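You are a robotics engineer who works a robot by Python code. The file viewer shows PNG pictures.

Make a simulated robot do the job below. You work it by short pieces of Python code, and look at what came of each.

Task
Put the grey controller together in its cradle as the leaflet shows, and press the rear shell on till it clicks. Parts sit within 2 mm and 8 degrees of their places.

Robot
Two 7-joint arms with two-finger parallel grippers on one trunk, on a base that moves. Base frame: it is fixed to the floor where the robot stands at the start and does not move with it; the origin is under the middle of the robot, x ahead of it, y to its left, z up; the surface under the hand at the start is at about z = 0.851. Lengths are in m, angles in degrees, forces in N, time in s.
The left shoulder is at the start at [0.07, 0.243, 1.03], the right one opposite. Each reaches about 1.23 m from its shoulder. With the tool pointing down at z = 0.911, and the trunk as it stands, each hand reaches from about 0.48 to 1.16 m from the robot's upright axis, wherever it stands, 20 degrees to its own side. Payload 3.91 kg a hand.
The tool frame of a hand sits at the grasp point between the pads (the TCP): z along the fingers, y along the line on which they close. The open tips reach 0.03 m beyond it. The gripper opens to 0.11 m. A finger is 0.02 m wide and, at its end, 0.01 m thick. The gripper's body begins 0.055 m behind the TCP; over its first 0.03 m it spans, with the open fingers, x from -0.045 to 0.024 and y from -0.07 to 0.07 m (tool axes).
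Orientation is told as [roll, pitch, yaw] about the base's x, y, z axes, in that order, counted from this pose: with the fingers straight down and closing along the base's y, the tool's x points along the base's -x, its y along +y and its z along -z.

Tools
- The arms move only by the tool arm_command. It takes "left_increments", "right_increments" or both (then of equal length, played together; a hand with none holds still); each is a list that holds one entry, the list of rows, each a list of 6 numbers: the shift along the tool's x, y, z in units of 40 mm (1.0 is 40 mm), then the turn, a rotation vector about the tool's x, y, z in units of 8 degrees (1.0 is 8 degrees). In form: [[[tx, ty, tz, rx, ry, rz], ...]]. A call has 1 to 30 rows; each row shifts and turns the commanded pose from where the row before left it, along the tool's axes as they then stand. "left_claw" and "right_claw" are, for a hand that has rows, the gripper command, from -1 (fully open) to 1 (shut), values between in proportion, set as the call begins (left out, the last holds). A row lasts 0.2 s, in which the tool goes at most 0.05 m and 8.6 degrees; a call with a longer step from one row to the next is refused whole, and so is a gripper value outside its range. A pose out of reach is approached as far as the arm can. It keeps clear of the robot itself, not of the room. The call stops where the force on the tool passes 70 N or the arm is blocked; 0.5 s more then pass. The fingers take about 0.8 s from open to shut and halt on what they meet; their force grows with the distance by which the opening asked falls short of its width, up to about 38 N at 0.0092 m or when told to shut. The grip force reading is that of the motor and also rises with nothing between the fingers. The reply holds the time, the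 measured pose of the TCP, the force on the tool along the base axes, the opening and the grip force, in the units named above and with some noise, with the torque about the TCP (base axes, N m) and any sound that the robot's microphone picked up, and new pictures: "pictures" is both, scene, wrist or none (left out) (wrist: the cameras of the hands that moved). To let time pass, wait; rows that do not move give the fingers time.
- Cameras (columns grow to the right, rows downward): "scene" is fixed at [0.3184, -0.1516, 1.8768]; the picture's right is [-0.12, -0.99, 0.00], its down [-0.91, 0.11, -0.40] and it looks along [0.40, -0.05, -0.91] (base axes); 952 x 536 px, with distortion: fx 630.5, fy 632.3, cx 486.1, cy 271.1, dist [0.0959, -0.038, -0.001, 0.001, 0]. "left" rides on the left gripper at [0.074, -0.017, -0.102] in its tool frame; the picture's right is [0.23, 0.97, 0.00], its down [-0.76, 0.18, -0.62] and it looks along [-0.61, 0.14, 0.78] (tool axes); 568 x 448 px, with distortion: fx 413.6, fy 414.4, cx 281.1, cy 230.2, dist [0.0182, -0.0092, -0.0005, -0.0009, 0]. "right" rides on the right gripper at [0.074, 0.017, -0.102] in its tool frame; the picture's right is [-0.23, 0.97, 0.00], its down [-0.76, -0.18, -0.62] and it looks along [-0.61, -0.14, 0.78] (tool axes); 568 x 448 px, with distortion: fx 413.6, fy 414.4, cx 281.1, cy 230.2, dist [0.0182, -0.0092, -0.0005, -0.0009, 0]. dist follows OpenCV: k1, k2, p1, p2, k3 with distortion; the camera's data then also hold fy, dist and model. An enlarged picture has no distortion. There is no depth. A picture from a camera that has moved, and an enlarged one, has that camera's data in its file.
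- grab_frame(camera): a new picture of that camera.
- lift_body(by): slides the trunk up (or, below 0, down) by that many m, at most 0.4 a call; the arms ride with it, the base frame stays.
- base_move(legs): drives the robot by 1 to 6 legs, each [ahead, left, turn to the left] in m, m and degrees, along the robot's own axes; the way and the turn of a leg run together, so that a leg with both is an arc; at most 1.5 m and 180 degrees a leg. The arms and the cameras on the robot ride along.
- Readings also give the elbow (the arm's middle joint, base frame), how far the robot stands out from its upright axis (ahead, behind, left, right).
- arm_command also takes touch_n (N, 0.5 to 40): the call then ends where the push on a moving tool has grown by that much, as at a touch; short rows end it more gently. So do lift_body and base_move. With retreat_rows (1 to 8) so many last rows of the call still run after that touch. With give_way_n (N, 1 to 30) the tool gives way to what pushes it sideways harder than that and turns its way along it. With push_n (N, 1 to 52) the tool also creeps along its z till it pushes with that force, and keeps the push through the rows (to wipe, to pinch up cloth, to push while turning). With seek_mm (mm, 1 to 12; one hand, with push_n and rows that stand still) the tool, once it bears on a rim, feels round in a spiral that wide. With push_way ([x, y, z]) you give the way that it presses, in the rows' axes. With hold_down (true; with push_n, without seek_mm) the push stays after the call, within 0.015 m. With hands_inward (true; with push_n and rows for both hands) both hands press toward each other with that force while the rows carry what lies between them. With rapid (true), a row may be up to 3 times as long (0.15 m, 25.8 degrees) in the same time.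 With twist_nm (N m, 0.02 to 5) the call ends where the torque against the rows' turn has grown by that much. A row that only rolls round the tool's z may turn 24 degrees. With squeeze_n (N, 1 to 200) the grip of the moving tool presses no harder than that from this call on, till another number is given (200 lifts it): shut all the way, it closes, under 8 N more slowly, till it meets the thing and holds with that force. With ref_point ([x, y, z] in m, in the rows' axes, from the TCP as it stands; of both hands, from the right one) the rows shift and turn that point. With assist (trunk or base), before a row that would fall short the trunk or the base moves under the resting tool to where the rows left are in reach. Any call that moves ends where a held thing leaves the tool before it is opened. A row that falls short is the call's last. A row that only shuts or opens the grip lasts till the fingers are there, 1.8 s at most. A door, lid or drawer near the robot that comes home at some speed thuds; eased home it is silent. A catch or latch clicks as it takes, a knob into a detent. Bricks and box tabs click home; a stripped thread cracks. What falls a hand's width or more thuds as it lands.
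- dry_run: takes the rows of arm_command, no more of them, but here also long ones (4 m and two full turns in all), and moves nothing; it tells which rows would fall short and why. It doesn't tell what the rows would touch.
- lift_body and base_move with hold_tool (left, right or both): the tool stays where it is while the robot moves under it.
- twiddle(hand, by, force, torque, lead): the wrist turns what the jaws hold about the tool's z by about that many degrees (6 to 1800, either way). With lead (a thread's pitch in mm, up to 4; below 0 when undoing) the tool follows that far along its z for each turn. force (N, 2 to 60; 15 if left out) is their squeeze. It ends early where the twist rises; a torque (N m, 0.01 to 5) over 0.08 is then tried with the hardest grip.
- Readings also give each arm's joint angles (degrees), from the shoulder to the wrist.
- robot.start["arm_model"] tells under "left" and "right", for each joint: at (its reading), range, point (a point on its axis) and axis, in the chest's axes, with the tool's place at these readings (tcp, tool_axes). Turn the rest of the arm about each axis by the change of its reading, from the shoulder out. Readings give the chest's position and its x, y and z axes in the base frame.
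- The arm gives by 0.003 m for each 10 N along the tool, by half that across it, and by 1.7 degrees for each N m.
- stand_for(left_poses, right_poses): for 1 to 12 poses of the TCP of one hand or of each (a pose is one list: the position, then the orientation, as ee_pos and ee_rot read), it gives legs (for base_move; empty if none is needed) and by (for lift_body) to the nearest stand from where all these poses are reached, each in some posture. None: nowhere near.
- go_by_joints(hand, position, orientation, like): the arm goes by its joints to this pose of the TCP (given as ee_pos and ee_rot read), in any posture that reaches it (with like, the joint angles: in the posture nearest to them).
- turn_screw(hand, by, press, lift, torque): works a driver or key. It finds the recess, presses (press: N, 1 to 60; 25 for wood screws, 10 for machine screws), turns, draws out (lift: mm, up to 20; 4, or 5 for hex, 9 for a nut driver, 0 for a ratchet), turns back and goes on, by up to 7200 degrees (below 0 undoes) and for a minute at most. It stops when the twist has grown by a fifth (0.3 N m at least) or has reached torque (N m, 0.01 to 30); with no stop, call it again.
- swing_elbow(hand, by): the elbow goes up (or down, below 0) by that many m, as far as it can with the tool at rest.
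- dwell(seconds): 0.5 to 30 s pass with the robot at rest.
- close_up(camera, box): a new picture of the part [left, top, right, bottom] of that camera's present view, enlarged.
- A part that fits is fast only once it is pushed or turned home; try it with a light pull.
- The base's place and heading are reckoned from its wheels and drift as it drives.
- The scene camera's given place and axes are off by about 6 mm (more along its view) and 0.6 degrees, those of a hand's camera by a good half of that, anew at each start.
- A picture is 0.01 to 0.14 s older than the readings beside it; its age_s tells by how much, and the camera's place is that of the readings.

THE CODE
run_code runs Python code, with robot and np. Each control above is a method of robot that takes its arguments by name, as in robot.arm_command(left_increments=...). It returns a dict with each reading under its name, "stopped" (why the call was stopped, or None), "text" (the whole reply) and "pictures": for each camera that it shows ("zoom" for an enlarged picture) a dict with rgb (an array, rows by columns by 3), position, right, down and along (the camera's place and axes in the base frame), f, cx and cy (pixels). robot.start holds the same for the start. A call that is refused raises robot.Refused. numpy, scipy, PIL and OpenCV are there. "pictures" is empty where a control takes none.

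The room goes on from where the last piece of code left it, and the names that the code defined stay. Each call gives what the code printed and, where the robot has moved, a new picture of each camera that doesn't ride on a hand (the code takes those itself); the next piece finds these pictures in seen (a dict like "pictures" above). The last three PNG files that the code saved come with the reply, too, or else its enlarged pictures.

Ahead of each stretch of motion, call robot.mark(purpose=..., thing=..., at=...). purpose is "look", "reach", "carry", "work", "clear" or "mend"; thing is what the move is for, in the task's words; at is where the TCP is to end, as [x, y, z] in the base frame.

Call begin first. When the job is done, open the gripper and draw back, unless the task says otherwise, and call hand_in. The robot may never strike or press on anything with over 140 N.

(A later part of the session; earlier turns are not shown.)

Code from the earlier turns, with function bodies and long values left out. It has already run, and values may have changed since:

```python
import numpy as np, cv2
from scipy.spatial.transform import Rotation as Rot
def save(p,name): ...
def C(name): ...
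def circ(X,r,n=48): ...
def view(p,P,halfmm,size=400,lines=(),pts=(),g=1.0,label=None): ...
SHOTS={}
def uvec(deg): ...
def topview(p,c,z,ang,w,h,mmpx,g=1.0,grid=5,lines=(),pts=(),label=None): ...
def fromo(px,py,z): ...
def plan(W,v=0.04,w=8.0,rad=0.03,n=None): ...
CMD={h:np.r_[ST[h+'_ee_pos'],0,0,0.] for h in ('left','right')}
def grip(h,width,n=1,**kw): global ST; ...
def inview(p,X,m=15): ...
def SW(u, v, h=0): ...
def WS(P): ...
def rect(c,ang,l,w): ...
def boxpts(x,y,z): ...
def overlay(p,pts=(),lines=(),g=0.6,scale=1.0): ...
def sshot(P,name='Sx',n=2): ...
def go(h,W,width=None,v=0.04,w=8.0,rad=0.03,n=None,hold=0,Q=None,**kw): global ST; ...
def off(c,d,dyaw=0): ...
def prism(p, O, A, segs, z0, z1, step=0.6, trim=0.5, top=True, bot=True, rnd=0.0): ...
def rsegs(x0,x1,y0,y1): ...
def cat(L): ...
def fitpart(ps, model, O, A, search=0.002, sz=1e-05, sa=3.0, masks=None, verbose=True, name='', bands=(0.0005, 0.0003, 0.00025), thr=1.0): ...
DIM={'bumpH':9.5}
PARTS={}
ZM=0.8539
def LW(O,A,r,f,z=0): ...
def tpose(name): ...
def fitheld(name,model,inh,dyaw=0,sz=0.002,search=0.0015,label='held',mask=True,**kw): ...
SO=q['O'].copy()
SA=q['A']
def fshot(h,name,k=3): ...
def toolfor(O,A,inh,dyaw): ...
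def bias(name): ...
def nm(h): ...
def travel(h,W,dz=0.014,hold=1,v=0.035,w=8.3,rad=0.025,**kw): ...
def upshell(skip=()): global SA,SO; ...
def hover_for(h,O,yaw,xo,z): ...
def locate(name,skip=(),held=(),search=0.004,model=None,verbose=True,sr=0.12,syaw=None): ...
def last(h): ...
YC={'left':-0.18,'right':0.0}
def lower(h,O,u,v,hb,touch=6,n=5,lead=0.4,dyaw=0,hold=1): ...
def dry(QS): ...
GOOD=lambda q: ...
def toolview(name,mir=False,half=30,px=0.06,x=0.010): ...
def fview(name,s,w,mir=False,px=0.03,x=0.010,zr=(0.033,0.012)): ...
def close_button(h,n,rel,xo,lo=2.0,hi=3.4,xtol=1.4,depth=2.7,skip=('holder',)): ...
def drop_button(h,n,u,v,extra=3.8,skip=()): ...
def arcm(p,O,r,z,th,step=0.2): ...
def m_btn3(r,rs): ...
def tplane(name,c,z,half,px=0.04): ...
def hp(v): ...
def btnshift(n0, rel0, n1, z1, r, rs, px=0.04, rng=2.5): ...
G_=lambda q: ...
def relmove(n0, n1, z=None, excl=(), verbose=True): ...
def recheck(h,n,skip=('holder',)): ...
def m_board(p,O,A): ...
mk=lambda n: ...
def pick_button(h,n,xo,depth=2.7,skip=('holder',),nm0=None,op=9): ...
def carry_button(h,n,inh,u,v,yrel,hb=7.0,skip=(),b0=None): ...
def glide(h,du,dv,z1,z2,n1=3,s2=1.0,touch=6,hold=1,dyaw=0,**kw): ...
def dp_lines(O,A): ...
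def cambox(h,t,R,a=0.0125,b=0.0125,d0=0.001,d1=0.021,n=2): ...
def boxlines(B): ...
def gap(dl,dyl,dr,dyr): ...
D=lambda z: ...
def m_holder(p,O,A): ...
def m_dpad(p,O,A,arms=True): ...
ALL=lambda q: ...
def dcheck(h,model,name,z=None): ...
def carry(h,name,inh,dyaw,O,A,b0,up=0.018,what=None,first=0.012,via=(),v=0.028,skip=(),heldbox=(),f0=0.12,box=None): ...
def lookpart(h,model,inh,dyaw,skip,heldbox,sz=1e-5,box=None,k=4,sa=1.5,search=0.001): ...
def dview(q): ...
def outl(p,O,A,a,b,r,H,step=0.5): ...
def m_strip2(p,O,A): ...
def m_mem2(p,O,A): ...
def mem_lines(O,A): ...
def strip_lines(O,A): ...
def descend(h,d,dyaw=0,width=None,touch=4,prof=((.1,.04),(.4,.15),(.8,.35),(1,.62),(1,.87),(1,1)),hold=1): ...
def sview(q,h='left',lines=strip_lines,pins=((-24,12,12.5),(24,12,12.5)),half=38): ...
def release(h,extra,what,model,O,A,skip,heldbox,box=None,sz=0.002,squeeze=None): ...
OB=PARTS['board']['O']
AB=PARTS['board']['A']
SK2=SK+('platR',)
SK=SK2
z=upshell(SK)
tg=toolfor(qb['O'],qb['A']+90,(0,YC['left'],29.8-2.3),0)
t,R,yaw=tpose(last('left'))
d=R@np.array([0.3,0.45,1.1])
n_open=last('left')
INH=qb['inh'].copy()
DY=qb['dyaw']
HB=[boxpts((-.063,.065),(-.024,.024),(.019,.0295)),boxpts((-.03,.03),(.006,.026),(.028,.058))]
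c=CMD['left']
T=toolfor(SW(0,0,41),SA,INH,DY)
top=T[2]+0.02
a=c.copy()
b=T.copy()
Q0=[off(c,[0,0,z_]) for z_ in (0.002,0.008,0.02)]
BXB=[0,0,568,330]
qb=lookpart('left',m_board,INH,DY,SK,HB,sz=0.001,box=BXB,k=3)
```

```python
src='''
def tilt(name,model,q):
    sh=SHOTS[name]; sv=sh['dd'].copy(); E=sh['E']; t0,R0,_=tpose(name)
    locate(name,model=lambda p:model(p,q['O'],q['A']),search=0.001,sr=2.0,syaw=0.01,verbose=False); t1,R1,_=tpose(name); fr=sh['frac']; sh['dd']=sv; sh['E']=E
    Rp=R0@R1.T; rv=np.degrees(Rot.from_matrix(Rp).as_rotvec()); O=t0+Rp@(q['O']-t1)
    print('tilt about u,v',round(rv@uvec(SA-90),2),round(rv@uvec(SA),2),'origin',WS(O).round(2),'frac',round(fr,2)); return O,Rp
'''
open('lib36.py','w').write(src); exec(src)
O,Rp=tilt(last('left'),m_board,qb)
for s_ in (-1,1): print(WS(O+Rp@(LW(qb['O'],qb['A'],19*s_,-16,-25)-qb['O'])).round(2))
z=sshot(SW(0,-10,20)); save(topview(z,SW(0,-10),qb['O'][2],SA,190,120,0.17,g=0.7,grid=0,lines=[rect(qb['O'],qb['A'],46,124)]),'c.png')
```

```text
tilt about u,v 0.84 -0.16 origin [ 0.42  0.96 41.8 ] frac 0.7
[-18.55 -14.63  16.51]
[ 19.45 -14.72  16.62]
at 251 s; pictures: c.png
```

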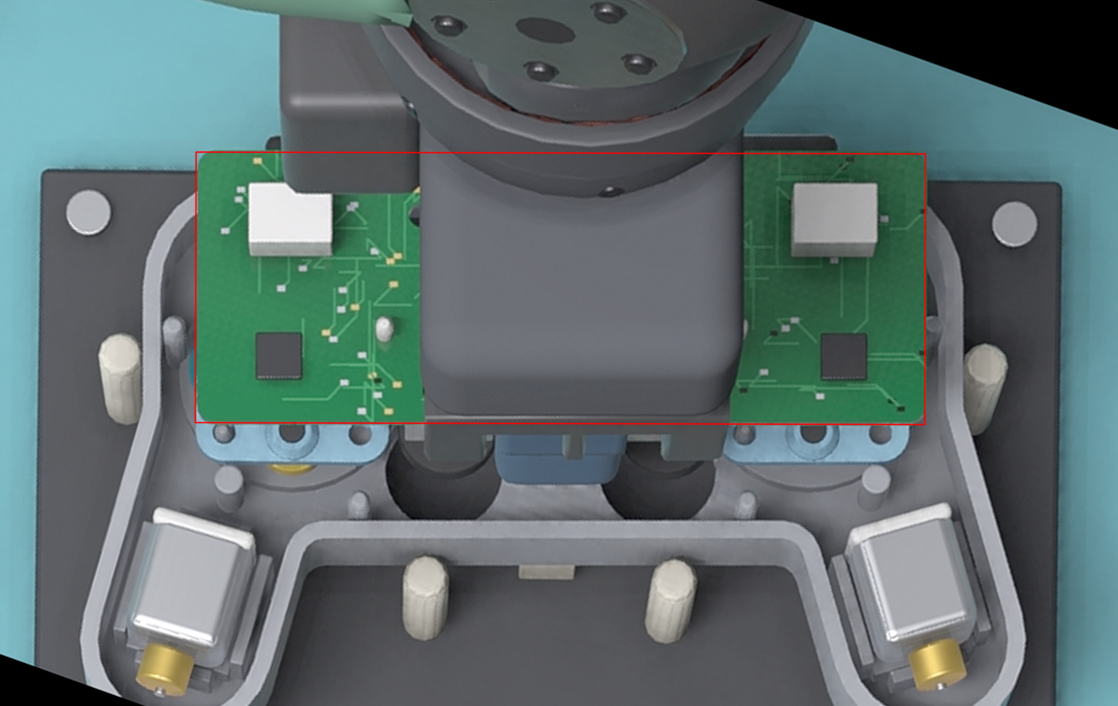

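```python
lower('left',qb['O'],0.25,0.25,27.5,dyaw=0.15,n=6,touch=4)
qb=lookpart('left',m_board,INH,DY,SK,HB,sz=0.0003,box=BXB,k=3)
save(overlay(C(last('left')),pts=[SHOTS[last('left')]['E'],qb['E']],scale=0.6),'a.png')
```

```text
7 rows
left t 252.2 pos [ 0.6462 -0.1033  0.9382] rot [-3.000e-01  1.000e-01  1.034e+02] | -cmd [ 3.4 -0.4 -2.4] [-0.3  0.1 -0.2] F [0.0, -1.0, 0.2] M [0.01, -0.01, -0.01] w 0.0451 grip 22.3 q [100.7, 20.6, -90.6, 108.8, -80.4, 89.5, 11.4]
   ["left joints allow a turn about the tool's z of: [180.0, -200.0]"]
L150 score 0.73 inl 212/215 rms 0.045 dd [ 3.2 -0.8  1.4] [0.12 0.01 0.04] sd [0.29 0.21 0.08]
   tool [ 0.6443 -0.1035  0.9392] [-0.45 0.02 103.31] -cmd [ 1.5 -0.6 -1.4] tips at [-1.17 -0.25 25.21]
   part at [-0.32 -0.15 27.55] yaw-SA 89.99
held O [ 0.64478 -0.10412  0.91161] A 13.15 inl 335 / 441 rms 0.041 sd [0.02 0.04 0.04 0.01]
   in hand [ 0.69 -0.16 27.64] -90.16  shell [-0.48 -0.11 27.37] -0.17
at 252 s; pictures: scene, a.png
```

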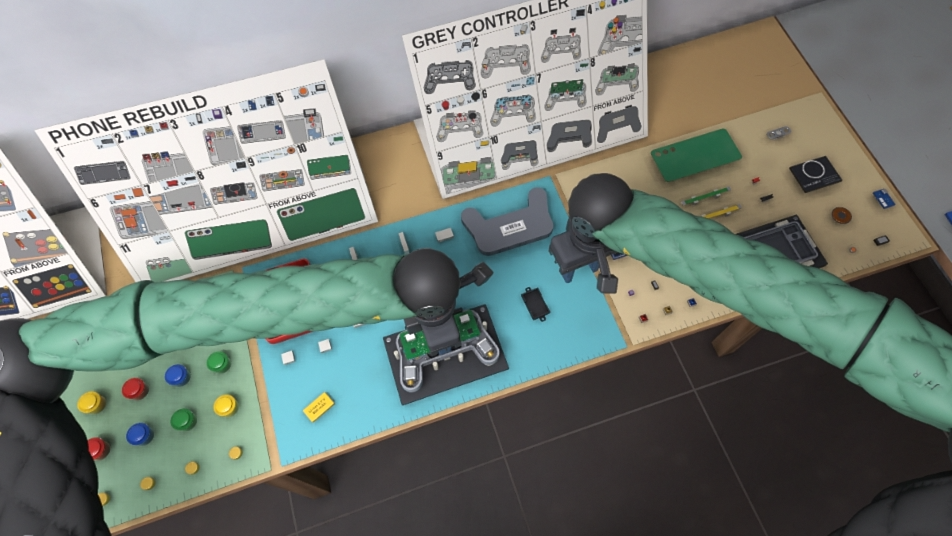

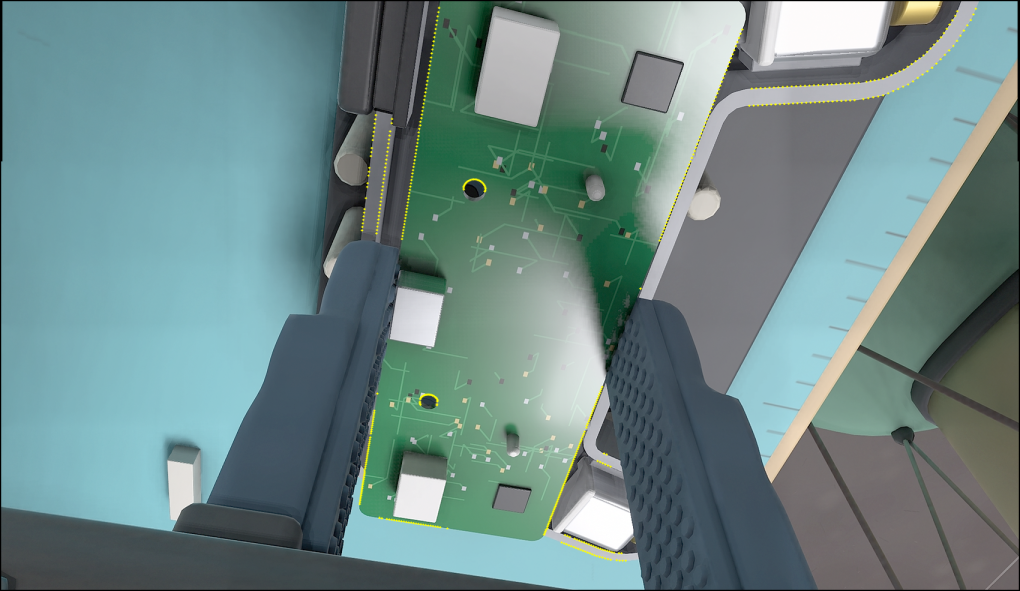

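```python
glide('left',0.25,0.0,3.0,8.5,n1=2,s2=2.2,touch=4,dyaw=0.1)
qb=lookpart('left',m_board,INH,DY,SK,HB,sz=0.0003,box=BXB,k=3)
def bview(q):
    p=C(last('left')); return np.hstack([view(p,SW(24*s_,12,13),10,450,lines=[circ(LW(q['O'],q['A'],24*s_,12),0.0019),(circ(SW(24*s_,12,12.5),0.0008),(0,255,0))],g=0.6) for s_ in (1,-1)])
save(bview(qb),'a.png')
```

```text
7 rows
left t 253.8 pos [ 0.6472 -0.1035  0.9268] rot [-3.000e-01  1.000e-01  1.036e+02] | -cmd [ 4.4 -0.3 -2.3] [-0.3  0.1 -0.1] F [0.4, 0.7, -0.9] M [0.0, 0.02, 0.03] w 0.0451 grip 22.5 q [100.1, 20.6, -91.1, 108.9, -81.1, 89.1, 11.8]
   ["left joints allow a turn about the tool's z of: [180.0, -200.0]"]
L151 score 0.76 inl 228/244 rms 0.041 dd [ 1.3  0.1 -0.2] [ 0.09 -0.02 -0.04] sd [0.23 0.13 0.06]
   tool [ 0.6448 -0.1032  0.9282] [-0.42 -0.12 103.53] -cmd [ 2.  -0.1 -0.9] tips at [-1.4   0.29 14.2 ]
   part at [-0.54  0.4  16.54] yaw-SA 90.21
held O [ 0.64524 -0.10371  0.90063] A 13.39 inl 357 / 441 rms 0.036 sd [0.02 0.03 0.04 0.01]
   in hand [ 0.62 -0.16 27.61] -90.14  shell [-0.77  0.43 16.39] 0.07
at 254 s; pictures: scene, a.png
```

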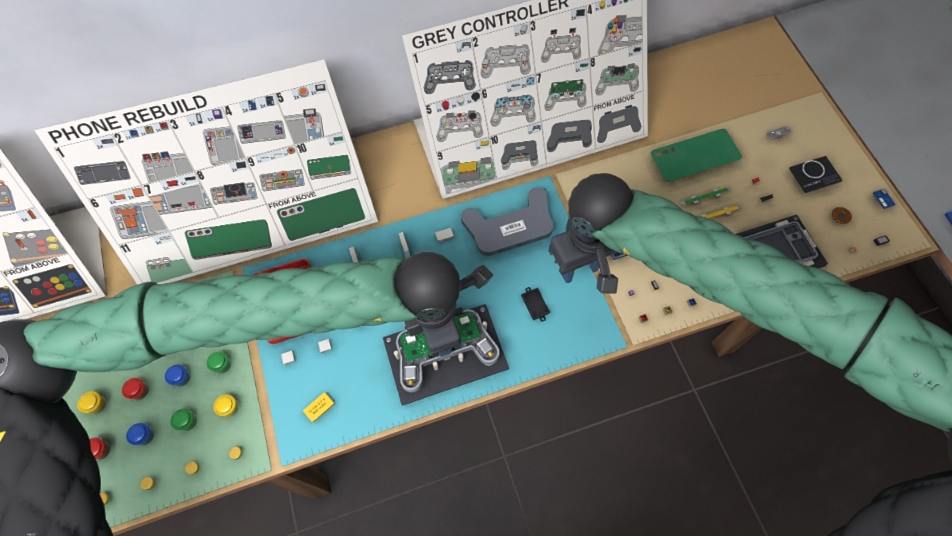

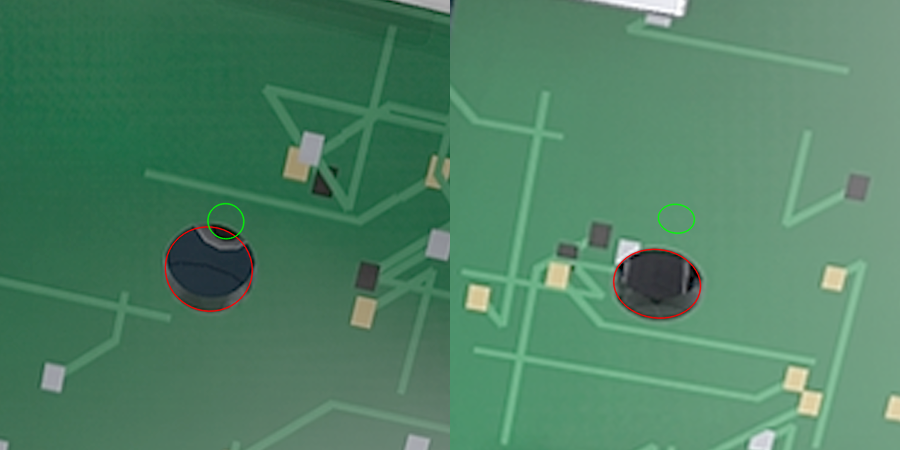

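```python
glide('left',0.45,-0.25,1.8,1.9,n1=3,s2=0.65,touch=5)
qb=lookpart('left',m_board,INH,DY,SK,HB,sz=0.0003,box=BXB,k=3); save(bview(qb),'a.png')
```

```text
7 rows
left t 255.4 pos [ 0.645  -0.1034  0.9255] rot [-3.000e-01  1.000e-01  1.036e+02] | -cmd [2.3 0.3 0.1] [-0.3  0.1 -0.1] F [-1.4, 0.1, 0.1] M [0.01, -0.03, 0.01] w 0.0451 grip 22.4 q [100.0, 20.6, -91.2, 109.0, -81.3, 89.0, 11.9]
   ["left joints allow a turn about the tool's z of: [180.0, -200.0]"]
L152 score 0.75 inl 216/223 rms 0.042 dd [ 2.2 -0.3  0.8] [ 0.05 -0.01 -0.13] sd [0.24 0.13 0.06]
   tool [ 0.6441 -0.1037  0.926 ] [-0.36 -0.11 103.54] -cmd [ 1.4 -0.   0.6] tips at [-1.1  -0.51 12.01]
   part at [-0.24 -0.4  14.35] yaw-SA 90.22
held O [ 0.64453 -0.10416  0.89845] A 13.4 inl 380 / 442 rms 0.04 sd [0.01 0.03 0.04 0.01]
   in hand [ 0.6  -0.16 27.59] -90.14  shell [-0.49 -0.37 14.21] 0.09
at 255 s; pictures: scene, a.png
```

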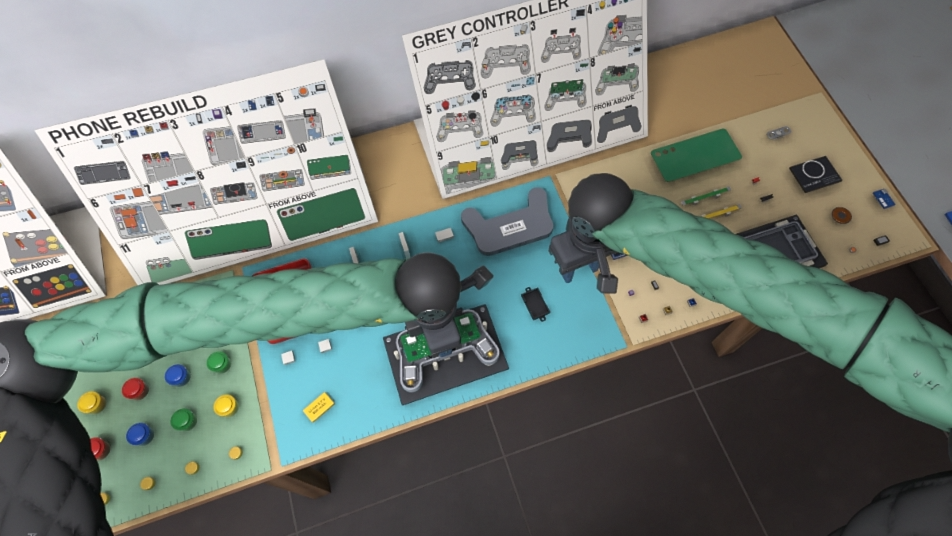

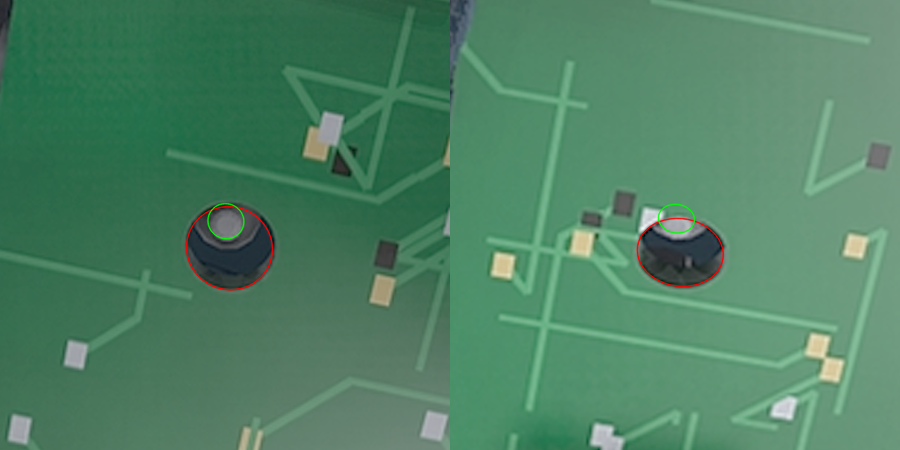

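```python
glide('left',0.1,0.05,0.6,0.6,n1=1,s2=0.6,touch=4)
qb=lookpart('left',m_board,INH,DY,SK,HB,sz=0.0003,box=BXB,k=3); save(bview(qb),'a.png')
```

```text
3 rows
left t 256.7 pos [ 0.6439 -0.1036  0.9228] rot [-3.000e-01  1.000e-01  1.036e+02] | -cmd [ 1.2  0.2 -1.4] [-0.3  0.1 -0.1] F [-0.6, 0.7, -0.8] M [0.01, 0.0, 0.0] w 0.0451 grip 21.8 q [99.9, 20.6, -91.3, 109.1, -81.4, 88.9, 11.9]
   ["left joints allow a turn about the tool's z of: [180.0, -160.0]", 'stopped in row 3 (left hand): the force on the tool changed by as much as was asked; the commanded pose now li']
L153 score 0.74 inl 238/252 rms 0.047 dd [ 2.  -0.3 -0.5] [0.09 0.05 0.08] sd [0.22 0.14 0.06]
   tool [ 0.6443 -0.1034  0.9245] [-0.35 -0.11 103.59] -cmd [1.5 0.3 0.3] tips at [-1.35 -0.27 10.46]
   part at [-0.49 -0.15 12.8 ] yaw-SA 90.27
held O [ 0.64472 -0.1039   0.89692] A 13.46 inl 388 / 442 rms 0.038 sd [0.01 0.03 0.04 0.01]
   in hand [ 0.63 -0.16 27.57] -90.14  shell [-0.71 -0.12 12.69] 0.14
at 257 s; pictures: scene, a.png
```

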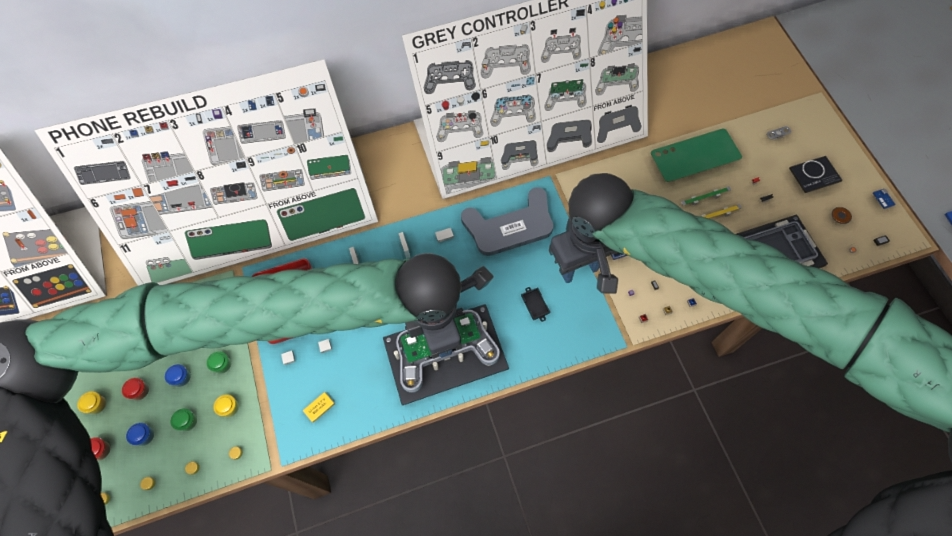

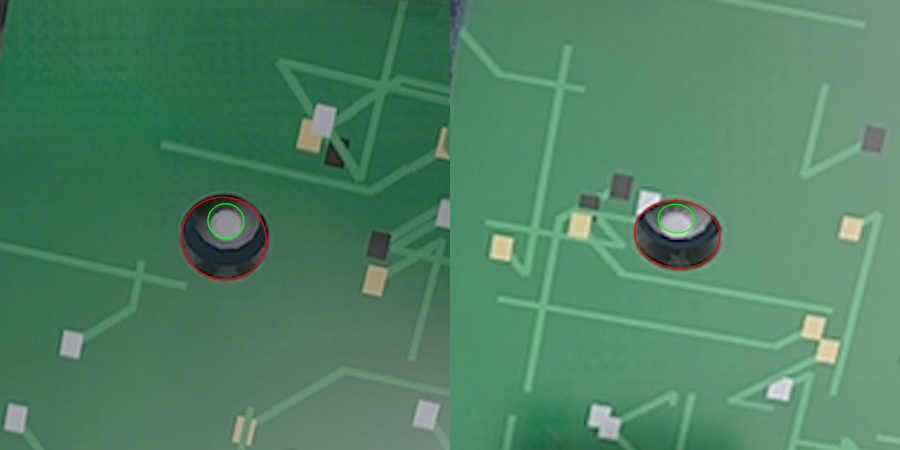

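```python
qb=release('left',5.5,'green board',m_board,SW(0,0,9.6),SA,SK,[boxpts((-.063,.065),(-.024,.024),(.022,.033))],box=BXB)
O,Rp=tilt(last('left'),m_board,qb)
save(bview(qb),'a.png'); save(overlay(C(last('left')),pts=[SHOTS[last('left')]['E'],qb['E']],scale=0.6),'b.png')
```

```text
left t 257.7 pos [ 0.6441 -0.1033  0.9226] rot [-2.000e-01  1.000e-01  1.036e+02] | -cmd [ 1.4  0.5 -1.6] [-0.2  0.1 -0.1] F [-0.2, -0.1, 0.0] M [-0.02, 0.07, 0.01] w 0.051 grip 0.7 q [99.9, 20.6, -91.3, 109.0, -81.3, 89.0, 11.9]
   ["left joints allow a turn about the tool's z of: [180.0, -160.0]"]
asked 0.0506 took 1.0
L154 score 0.67 inl 302/319 rms 0.051 dd [ 2.2 -0.4 -0.6] [0.1  0.09 0.02] sd [0.14 0.12 0.04]
   tool [ 0.6444 -0.1033  0.9243] [-0.23 -0.19 103.54] -cmd [1.6 0.5 0.1] tips at [-1.47 -0.19 10.23]
green board O [ 0.64495 -0.10436  0.89384] A 13.2 inl 465 / 506 rms 0.034 sd [0.02 0.04 0.04 0.01]
   at [-0.2 -0.   9.6] -0.12
tilt about u,v -0.38 0.25 origin [ 0.31 -0.88  6.7 ] frac 0.56
at 258 s; pictures: scene, a.png, b.png
```

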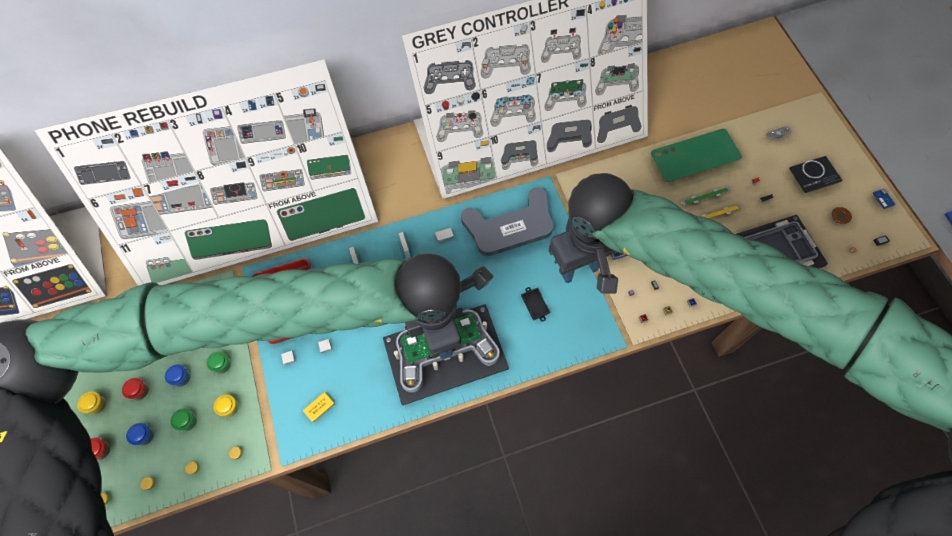

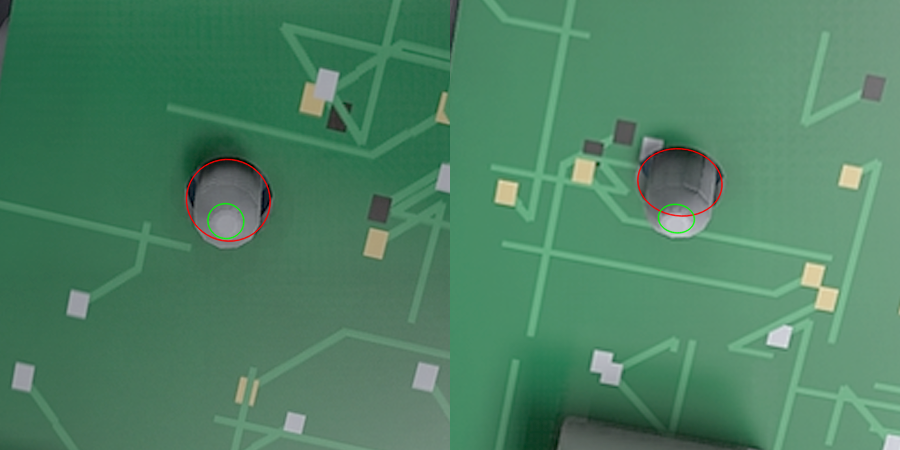

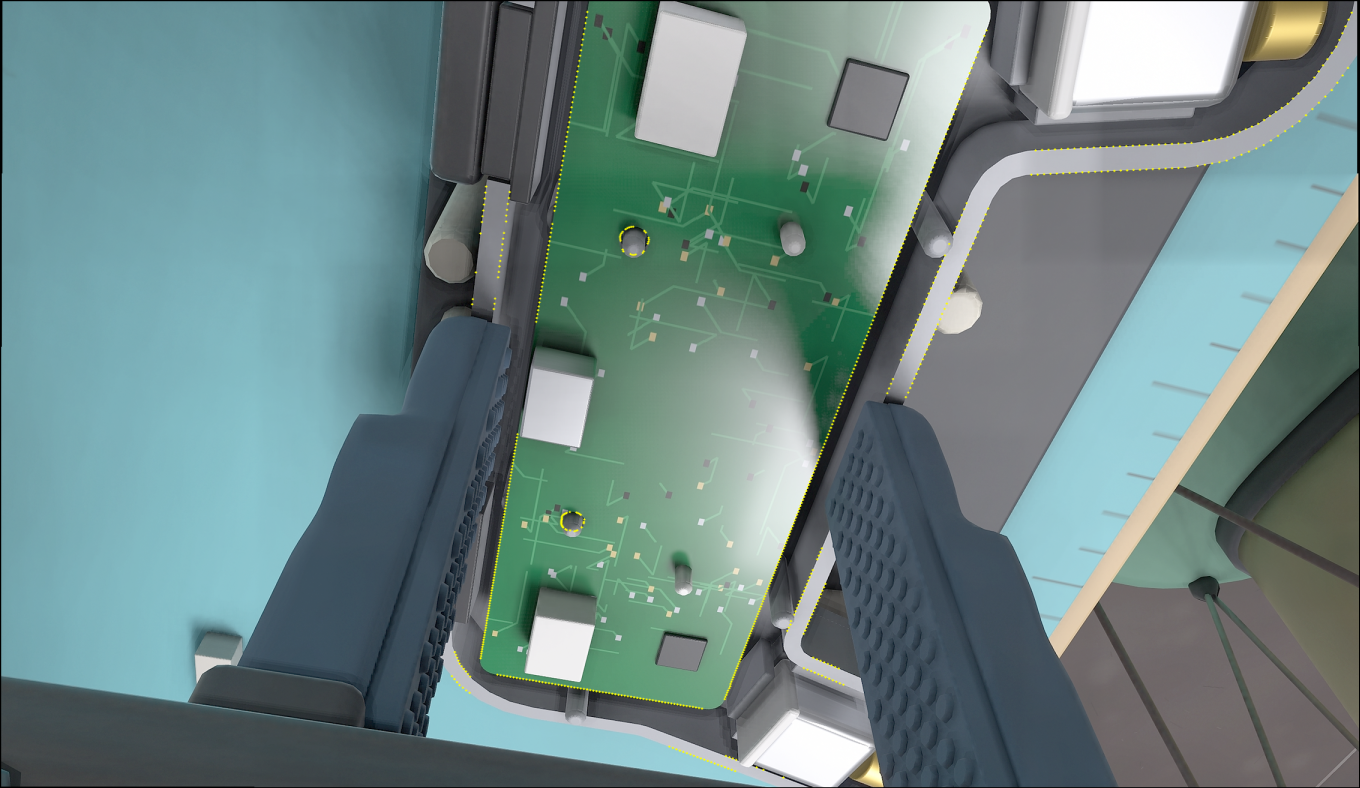

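```python
OT=fromo(207,779,ZM+0.007); print(OT)
cc=[]
for n in SHOTS:
    if n in('tmp','tmp2','Sraw','Sx','Sy'): continue
    p=C(n)
    if inview(p,OT,40):
        d=p['position']-OT; cc.append(n); print(n,np.round(np.degrees(np.arctan2(np.hypot(*d[:2]),d[2]))),np.round(np.degrees(np.arctan2(d[1],d[0]))),np.linalg.norm(d).round(2),end=' | ')
ims=[topview(C(n),OT,ZM+0.007,38,64,50,0.1,g=0.9,grid=5,label=n) for n in cc[:6]]
ims+=[np.zeros_like(ims[0])]*(6-len(ims))
save(np.vstack([np.hstack(ims[:2]),np.hstack(ims[2:4]),np.hstack(ims[4:6])]),'a.png')
```

```text
[0.56271269 0.10151755 0.8609    ]
S0 19.0 -134.0 1.08 | L1 22.0 -131.0 0.28 | L2 42.0 -134.0 0.17 | L3b 42.0 -140.0 0.18 |
at 258 s; pictures: a.png
```

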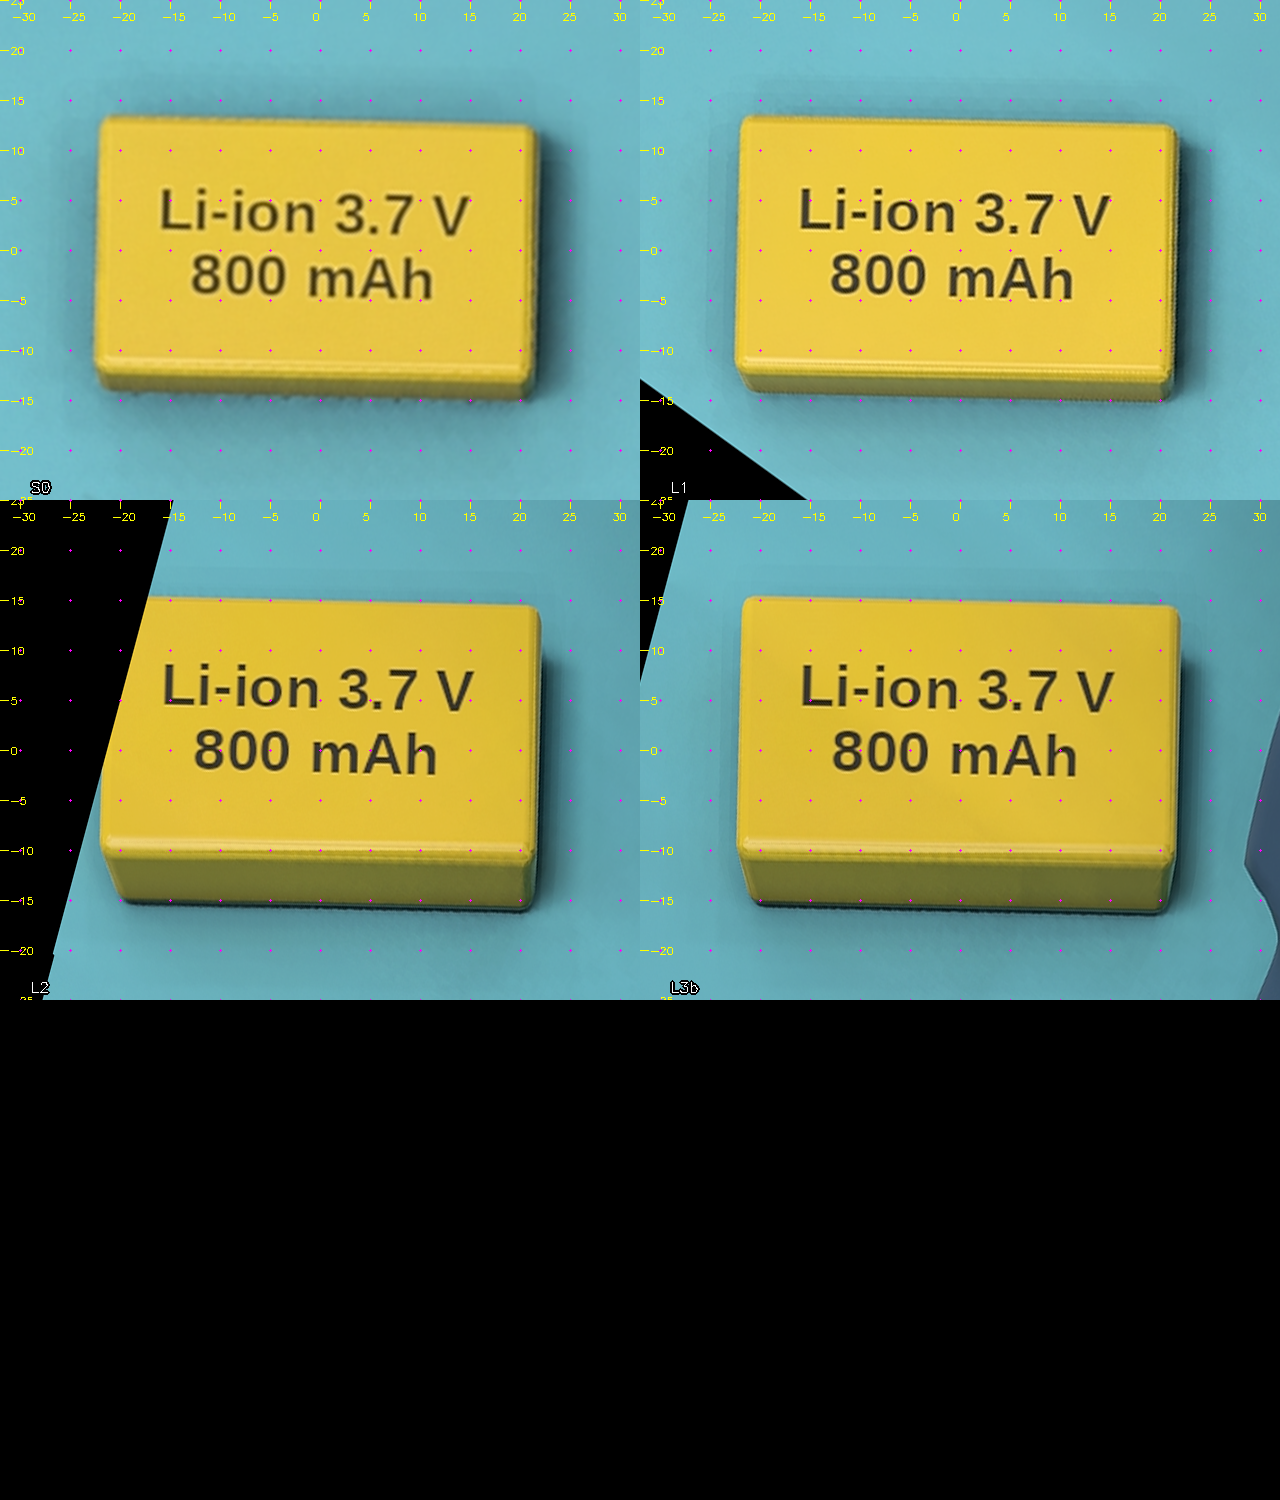

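```python
src='''
def m_batt(p,O,A):
    a,b,H=DIM['batt']; return cat(prism(p,O,A,rsegs(-a,a,-b,b),0,H,0.5,0.5,rnd=1.2))
'''
open('lib37.py','w').write(src); exec(src)
O_=np.r_[OT[:2],ZM]
for dims in ((22,13,8),(22,13,7.5),(22,13,8.5),(22,13,9),(21.8,12.8,8)):
    DIM['batt']=dims; q=fitpart([C('S0'),C('L1')],m_batt,O_,36.7,search=0.0012,name=str(dims))
DIM['batt']=(22,13,8); q=fitpart([C('S0')],m_batt,O_,36.7,search=0.0012,name='battery'); PARTS['battery']=dict(O=q['O'],A=q['A'],model=m_batt)
c=CMD['left']; T=hover_for('left',q['O'],q['A']+90,0.0,0.912)
robot.mark(purpose='reach',thing='yellow battery',at=[float(T[0]),float(T[1]),0.889])
a=c.copy(); a[2]+=0.034; a[:2]+=(T-c)[:2]*0.12; a[5]+=3; b=T.copy(); b[2]=0.948; b[:2]-=(T-c)[:2]*0.12
travel('left',[a,b,T],dz=0.014,v=0.032)
qt=dcheck('left',m_batt,'battery'); LH=last('left'); save(overlay(C(LH),pts=[SHOTS[LH]['E']],scale=0.6),'b.png')
z=upshell(SK+('stick','post')); save(topview(z,SW(0,-10),SO[2]+0.0096,SA,190,120,0.17,g=0.7,grid=0),'c.png')
qh=PARTS['holder']; c=CMD['right']; T=hover_for('right',qh['O'],qh['A'],17.5,0.906)
robot.mark(purpose='reach',thing='black battery holder',at=[float(T[0]),float(T[1]),0.887])
b=T.copy(); b[2]=0.93; b[:2]-=(T-c)[:2]*0.15
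go('right',[b,T],v=0.025,width=0.042,hold=1)
qh=dcheck('right',m_holder,'holder'); RH=last('right'); save(overlay(C(RH),pts=[SHOTS[RH]['E']],scale=0.6),'a.png')
```

```text
(22, 13, 8) O [0.56275 0.1019  0.8539 ] A 36.64 inl 274 / 456 rms 0.033 sd [0.01 0.01 0.01 0.05]
(22, 13, 7.5) O [0.56267 0.10193 0.8539 ] A 36.68 inl 446 / 456 rms 0.052 sd [0.01 0.01 0.01 0.04]
(22, 13, 8.5) O [0.56239 0.10156 0.8539 ] A 36.73 inl 280 / 456 rms 0.037 sd [0.01 0.02 0.01 0.04]
(22, 13, 9) O [0.56224 0.10142 0.8539 ] A 36.71 inl 273 / 456 rms 0.057 sd [0.02 0.02 0.01 0.05]
(21.8, 12.8, 8) O [0.56252 0.10199 0.8539 ] A 36.7 inl 437 / 450 rms 0.052 sd [0.01 0.01 0.01 0.04]
battery O [0.56249 0.10175 0.8539 ] A 36.72 inl 144 / 228 rms 0.018 sd [0.01 0.02 0.01 0.06]
14 rows
left t 260.8 pos [0.5608 0.1021 0.9125] rot [ -0.2   0.3 126.5] | -cmd [-0.2  1.4 -2.3] [-0.2  0.3 -0.2] F [0.0, -0.3, -0.6] M [0.02, -0.03, -0.04] w 0.051 grip 0.0 q [101.4, 44.9, -92.8, 130.3, -81.3, 88.6, 31.5]
   ["left joints allow a turn about the tool's z of: [200.0, -140.0]"]
L155 score 0.80 inl 250/252 rms 0.034 dd [ 3.3  2.2 -1. ] [-0.02 -0.25  0.01] sd [0.27 0.24 0.08]
   tool [0.5597 0.1003 0.9145] [-0.50 0.59 126.26] -cmd [-1.3 -0.4 -0.3] tips at [-218.82  -35.43    0.5 ]
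battery O [0.56177 0.10121 0.8539 ] A 36.55 inl 192 / 192 rms 0.022 sd [0.01 0.01 0.01 0.06]
   in hand [-0.14 -1.64 60.65] -89.72  shell [-219.41  -33.6   -30.34] 23.23
shell O [ 0.64472 -0.10474  0.88424] A 13.3 inl 1087 / 1092 rms 0.029 sd [0.01 0.01 0.01 0.01]
shell moved [ 0.11 -0.31  0.  ] -0.02
7 rows
right t 262.3 pos [ 0.7177 -0.268   0.9055] rot [ 0.2  0.  17.4] | -cmd [-2.  -0.4  1.7] [0.2 0.  0.2] F [0.1, 0.6, 0.7] M [-0.02, 0.0, 0.0] w 0.0423 grip 0.2 q [-53.0, 131.9, 50.0, 112.1, -71.3, 71.6, -144.9]
   ["right joints allow a turn about the tool's z of: [320.0, -30.0]"]
R156 score 0.76 inl 330/373 rms 0.041 dd [-0.7  1.6 -1. ] [0.18 0.19 0.11] sd [0.13 0.24 0.07]
   tool [ 0.7184 -0.2688  0.9056] [0.50 0.17 17.49] -cmd [-1.3 -1.2  1.8] tips at [176.37  33.86  -8.44]
holder O [ 0.69997 -0.2723   0.8539 ] A 17.23 inl 264 / 311 rms 0.04 sd [0.02 0.01 0.01 0.03]
   in hand [18.47  1.76 51.77] -0.26  shell [175.77  15.23 -30.34] 3.93
at 262 s; pictures: scene, b.png, c.png, a.png
```

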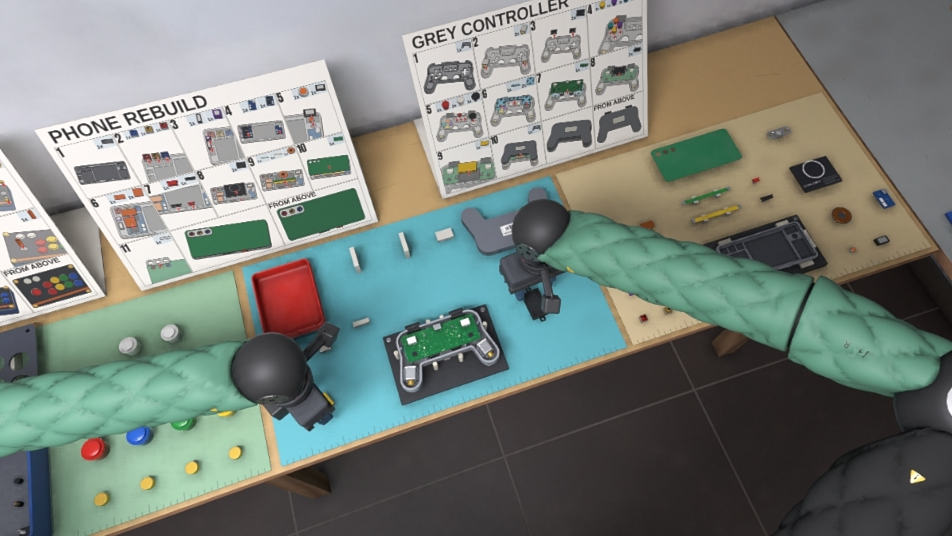

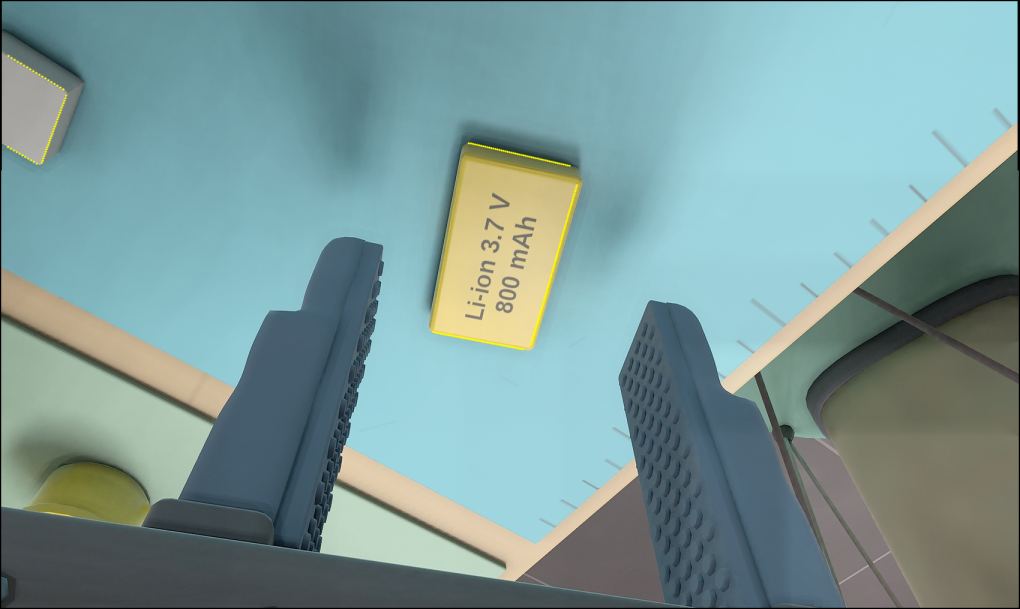

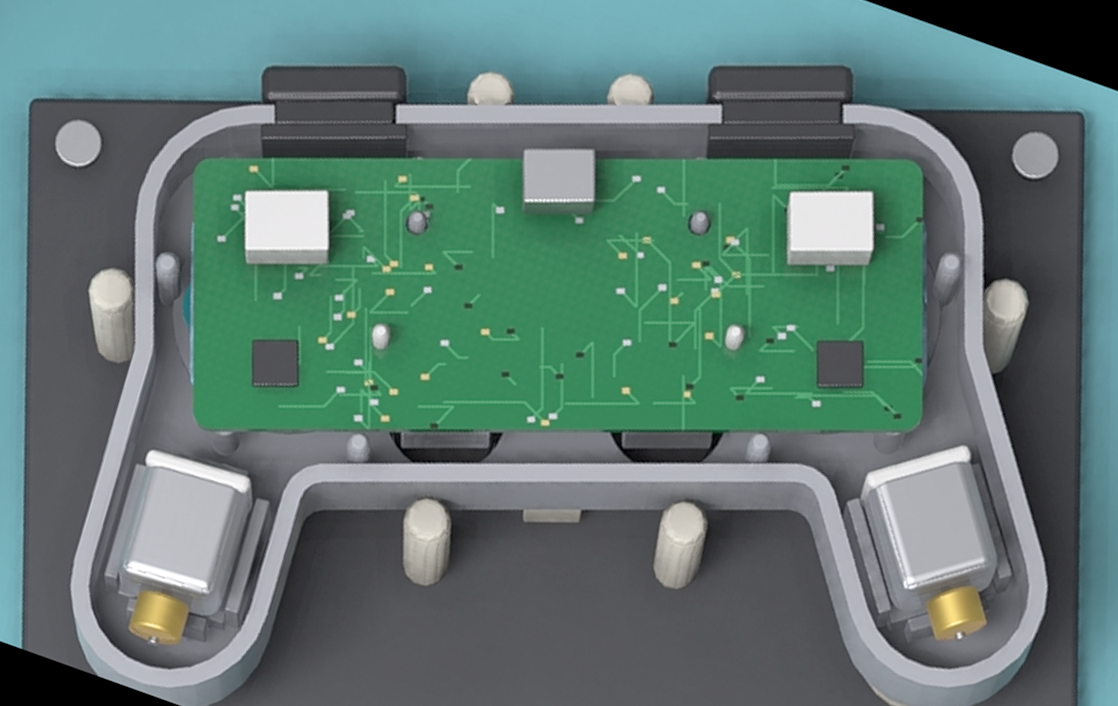

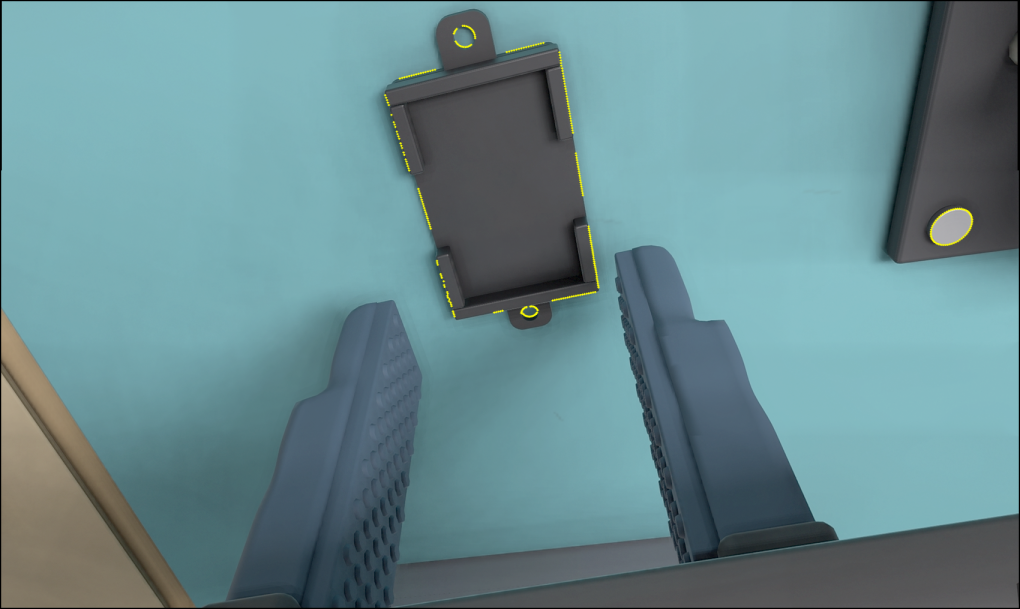

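```python
t,R,yaw=tpose(last('right')); tg=toolfor(qh['O'],qh['A'],(18.5,YC['right'],33.0),0); d=tg[:3]-t; d[:2]*=0.7; print(d*1e3,tg[5]-yaw)
descend('right',d,tg[5]-yaw,touch=4)
qh=dcheck('right',m_holder,'holder'); n_open=last('right')
ims=[]
for z_ in (0,0.0055):
    ims.append(np.hstack([topview(C(n),LW(OB,AB,uc,-8),OB[2]+z_,AB,10,10,0.03,g=0.9,grid=1,label='%s %d'%(n,uc)) for n,uc in (('L146',30),('L146',-30),('L73',-30),('L120',30))]))
save(np.vstack(ims),'a.png')
```

```text
[ -0.57387248   1.52464509 -18.69488639] -0.2604241019539195
7 rows
right t 263.9 pos [ 0.7173 -0.2663  0.8861] rot [ 0.2  0.  17.4] | -cmd [-1.8 -0.2  1. ] [0.2 0.  0.4] F [0.0, 0.0, -1.1] M [0.03, 0.0, -0.02] w 0.0423 grip 0.0 q [-54.0, 132.1, 49.2, 112.6, -72.4, 70.0, -144.2]
   ["right joints allow a turn about the tool's z of: [320.0, -30.0]"]
R157 score 0.78 inl 309/340 rms 0.051 dd [-0.8  1.  -0. ] [0.21 0.3  0.1 ] sd [0.11 0.23 0.06]
   tool [ 0.7168 -0.2673  0.8867] [0.55 0.21 17.47] -cmd [-2.3 -1.2  1.6] tips at [174.5   32.63 -27.33]
holder O [ 0.69997 -0.27227  0.8539 ] A 17.33 inl 242 / 278 rms 0.041 sd [0.02 0.01 0.01 0.04]
   in hand [ 1.743e+01 -1.000e-02  3.287e+01] -0.14  shell [175.75  15.23 -30.34] 4.03
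at 264 s; pictures: scene, a.png
```

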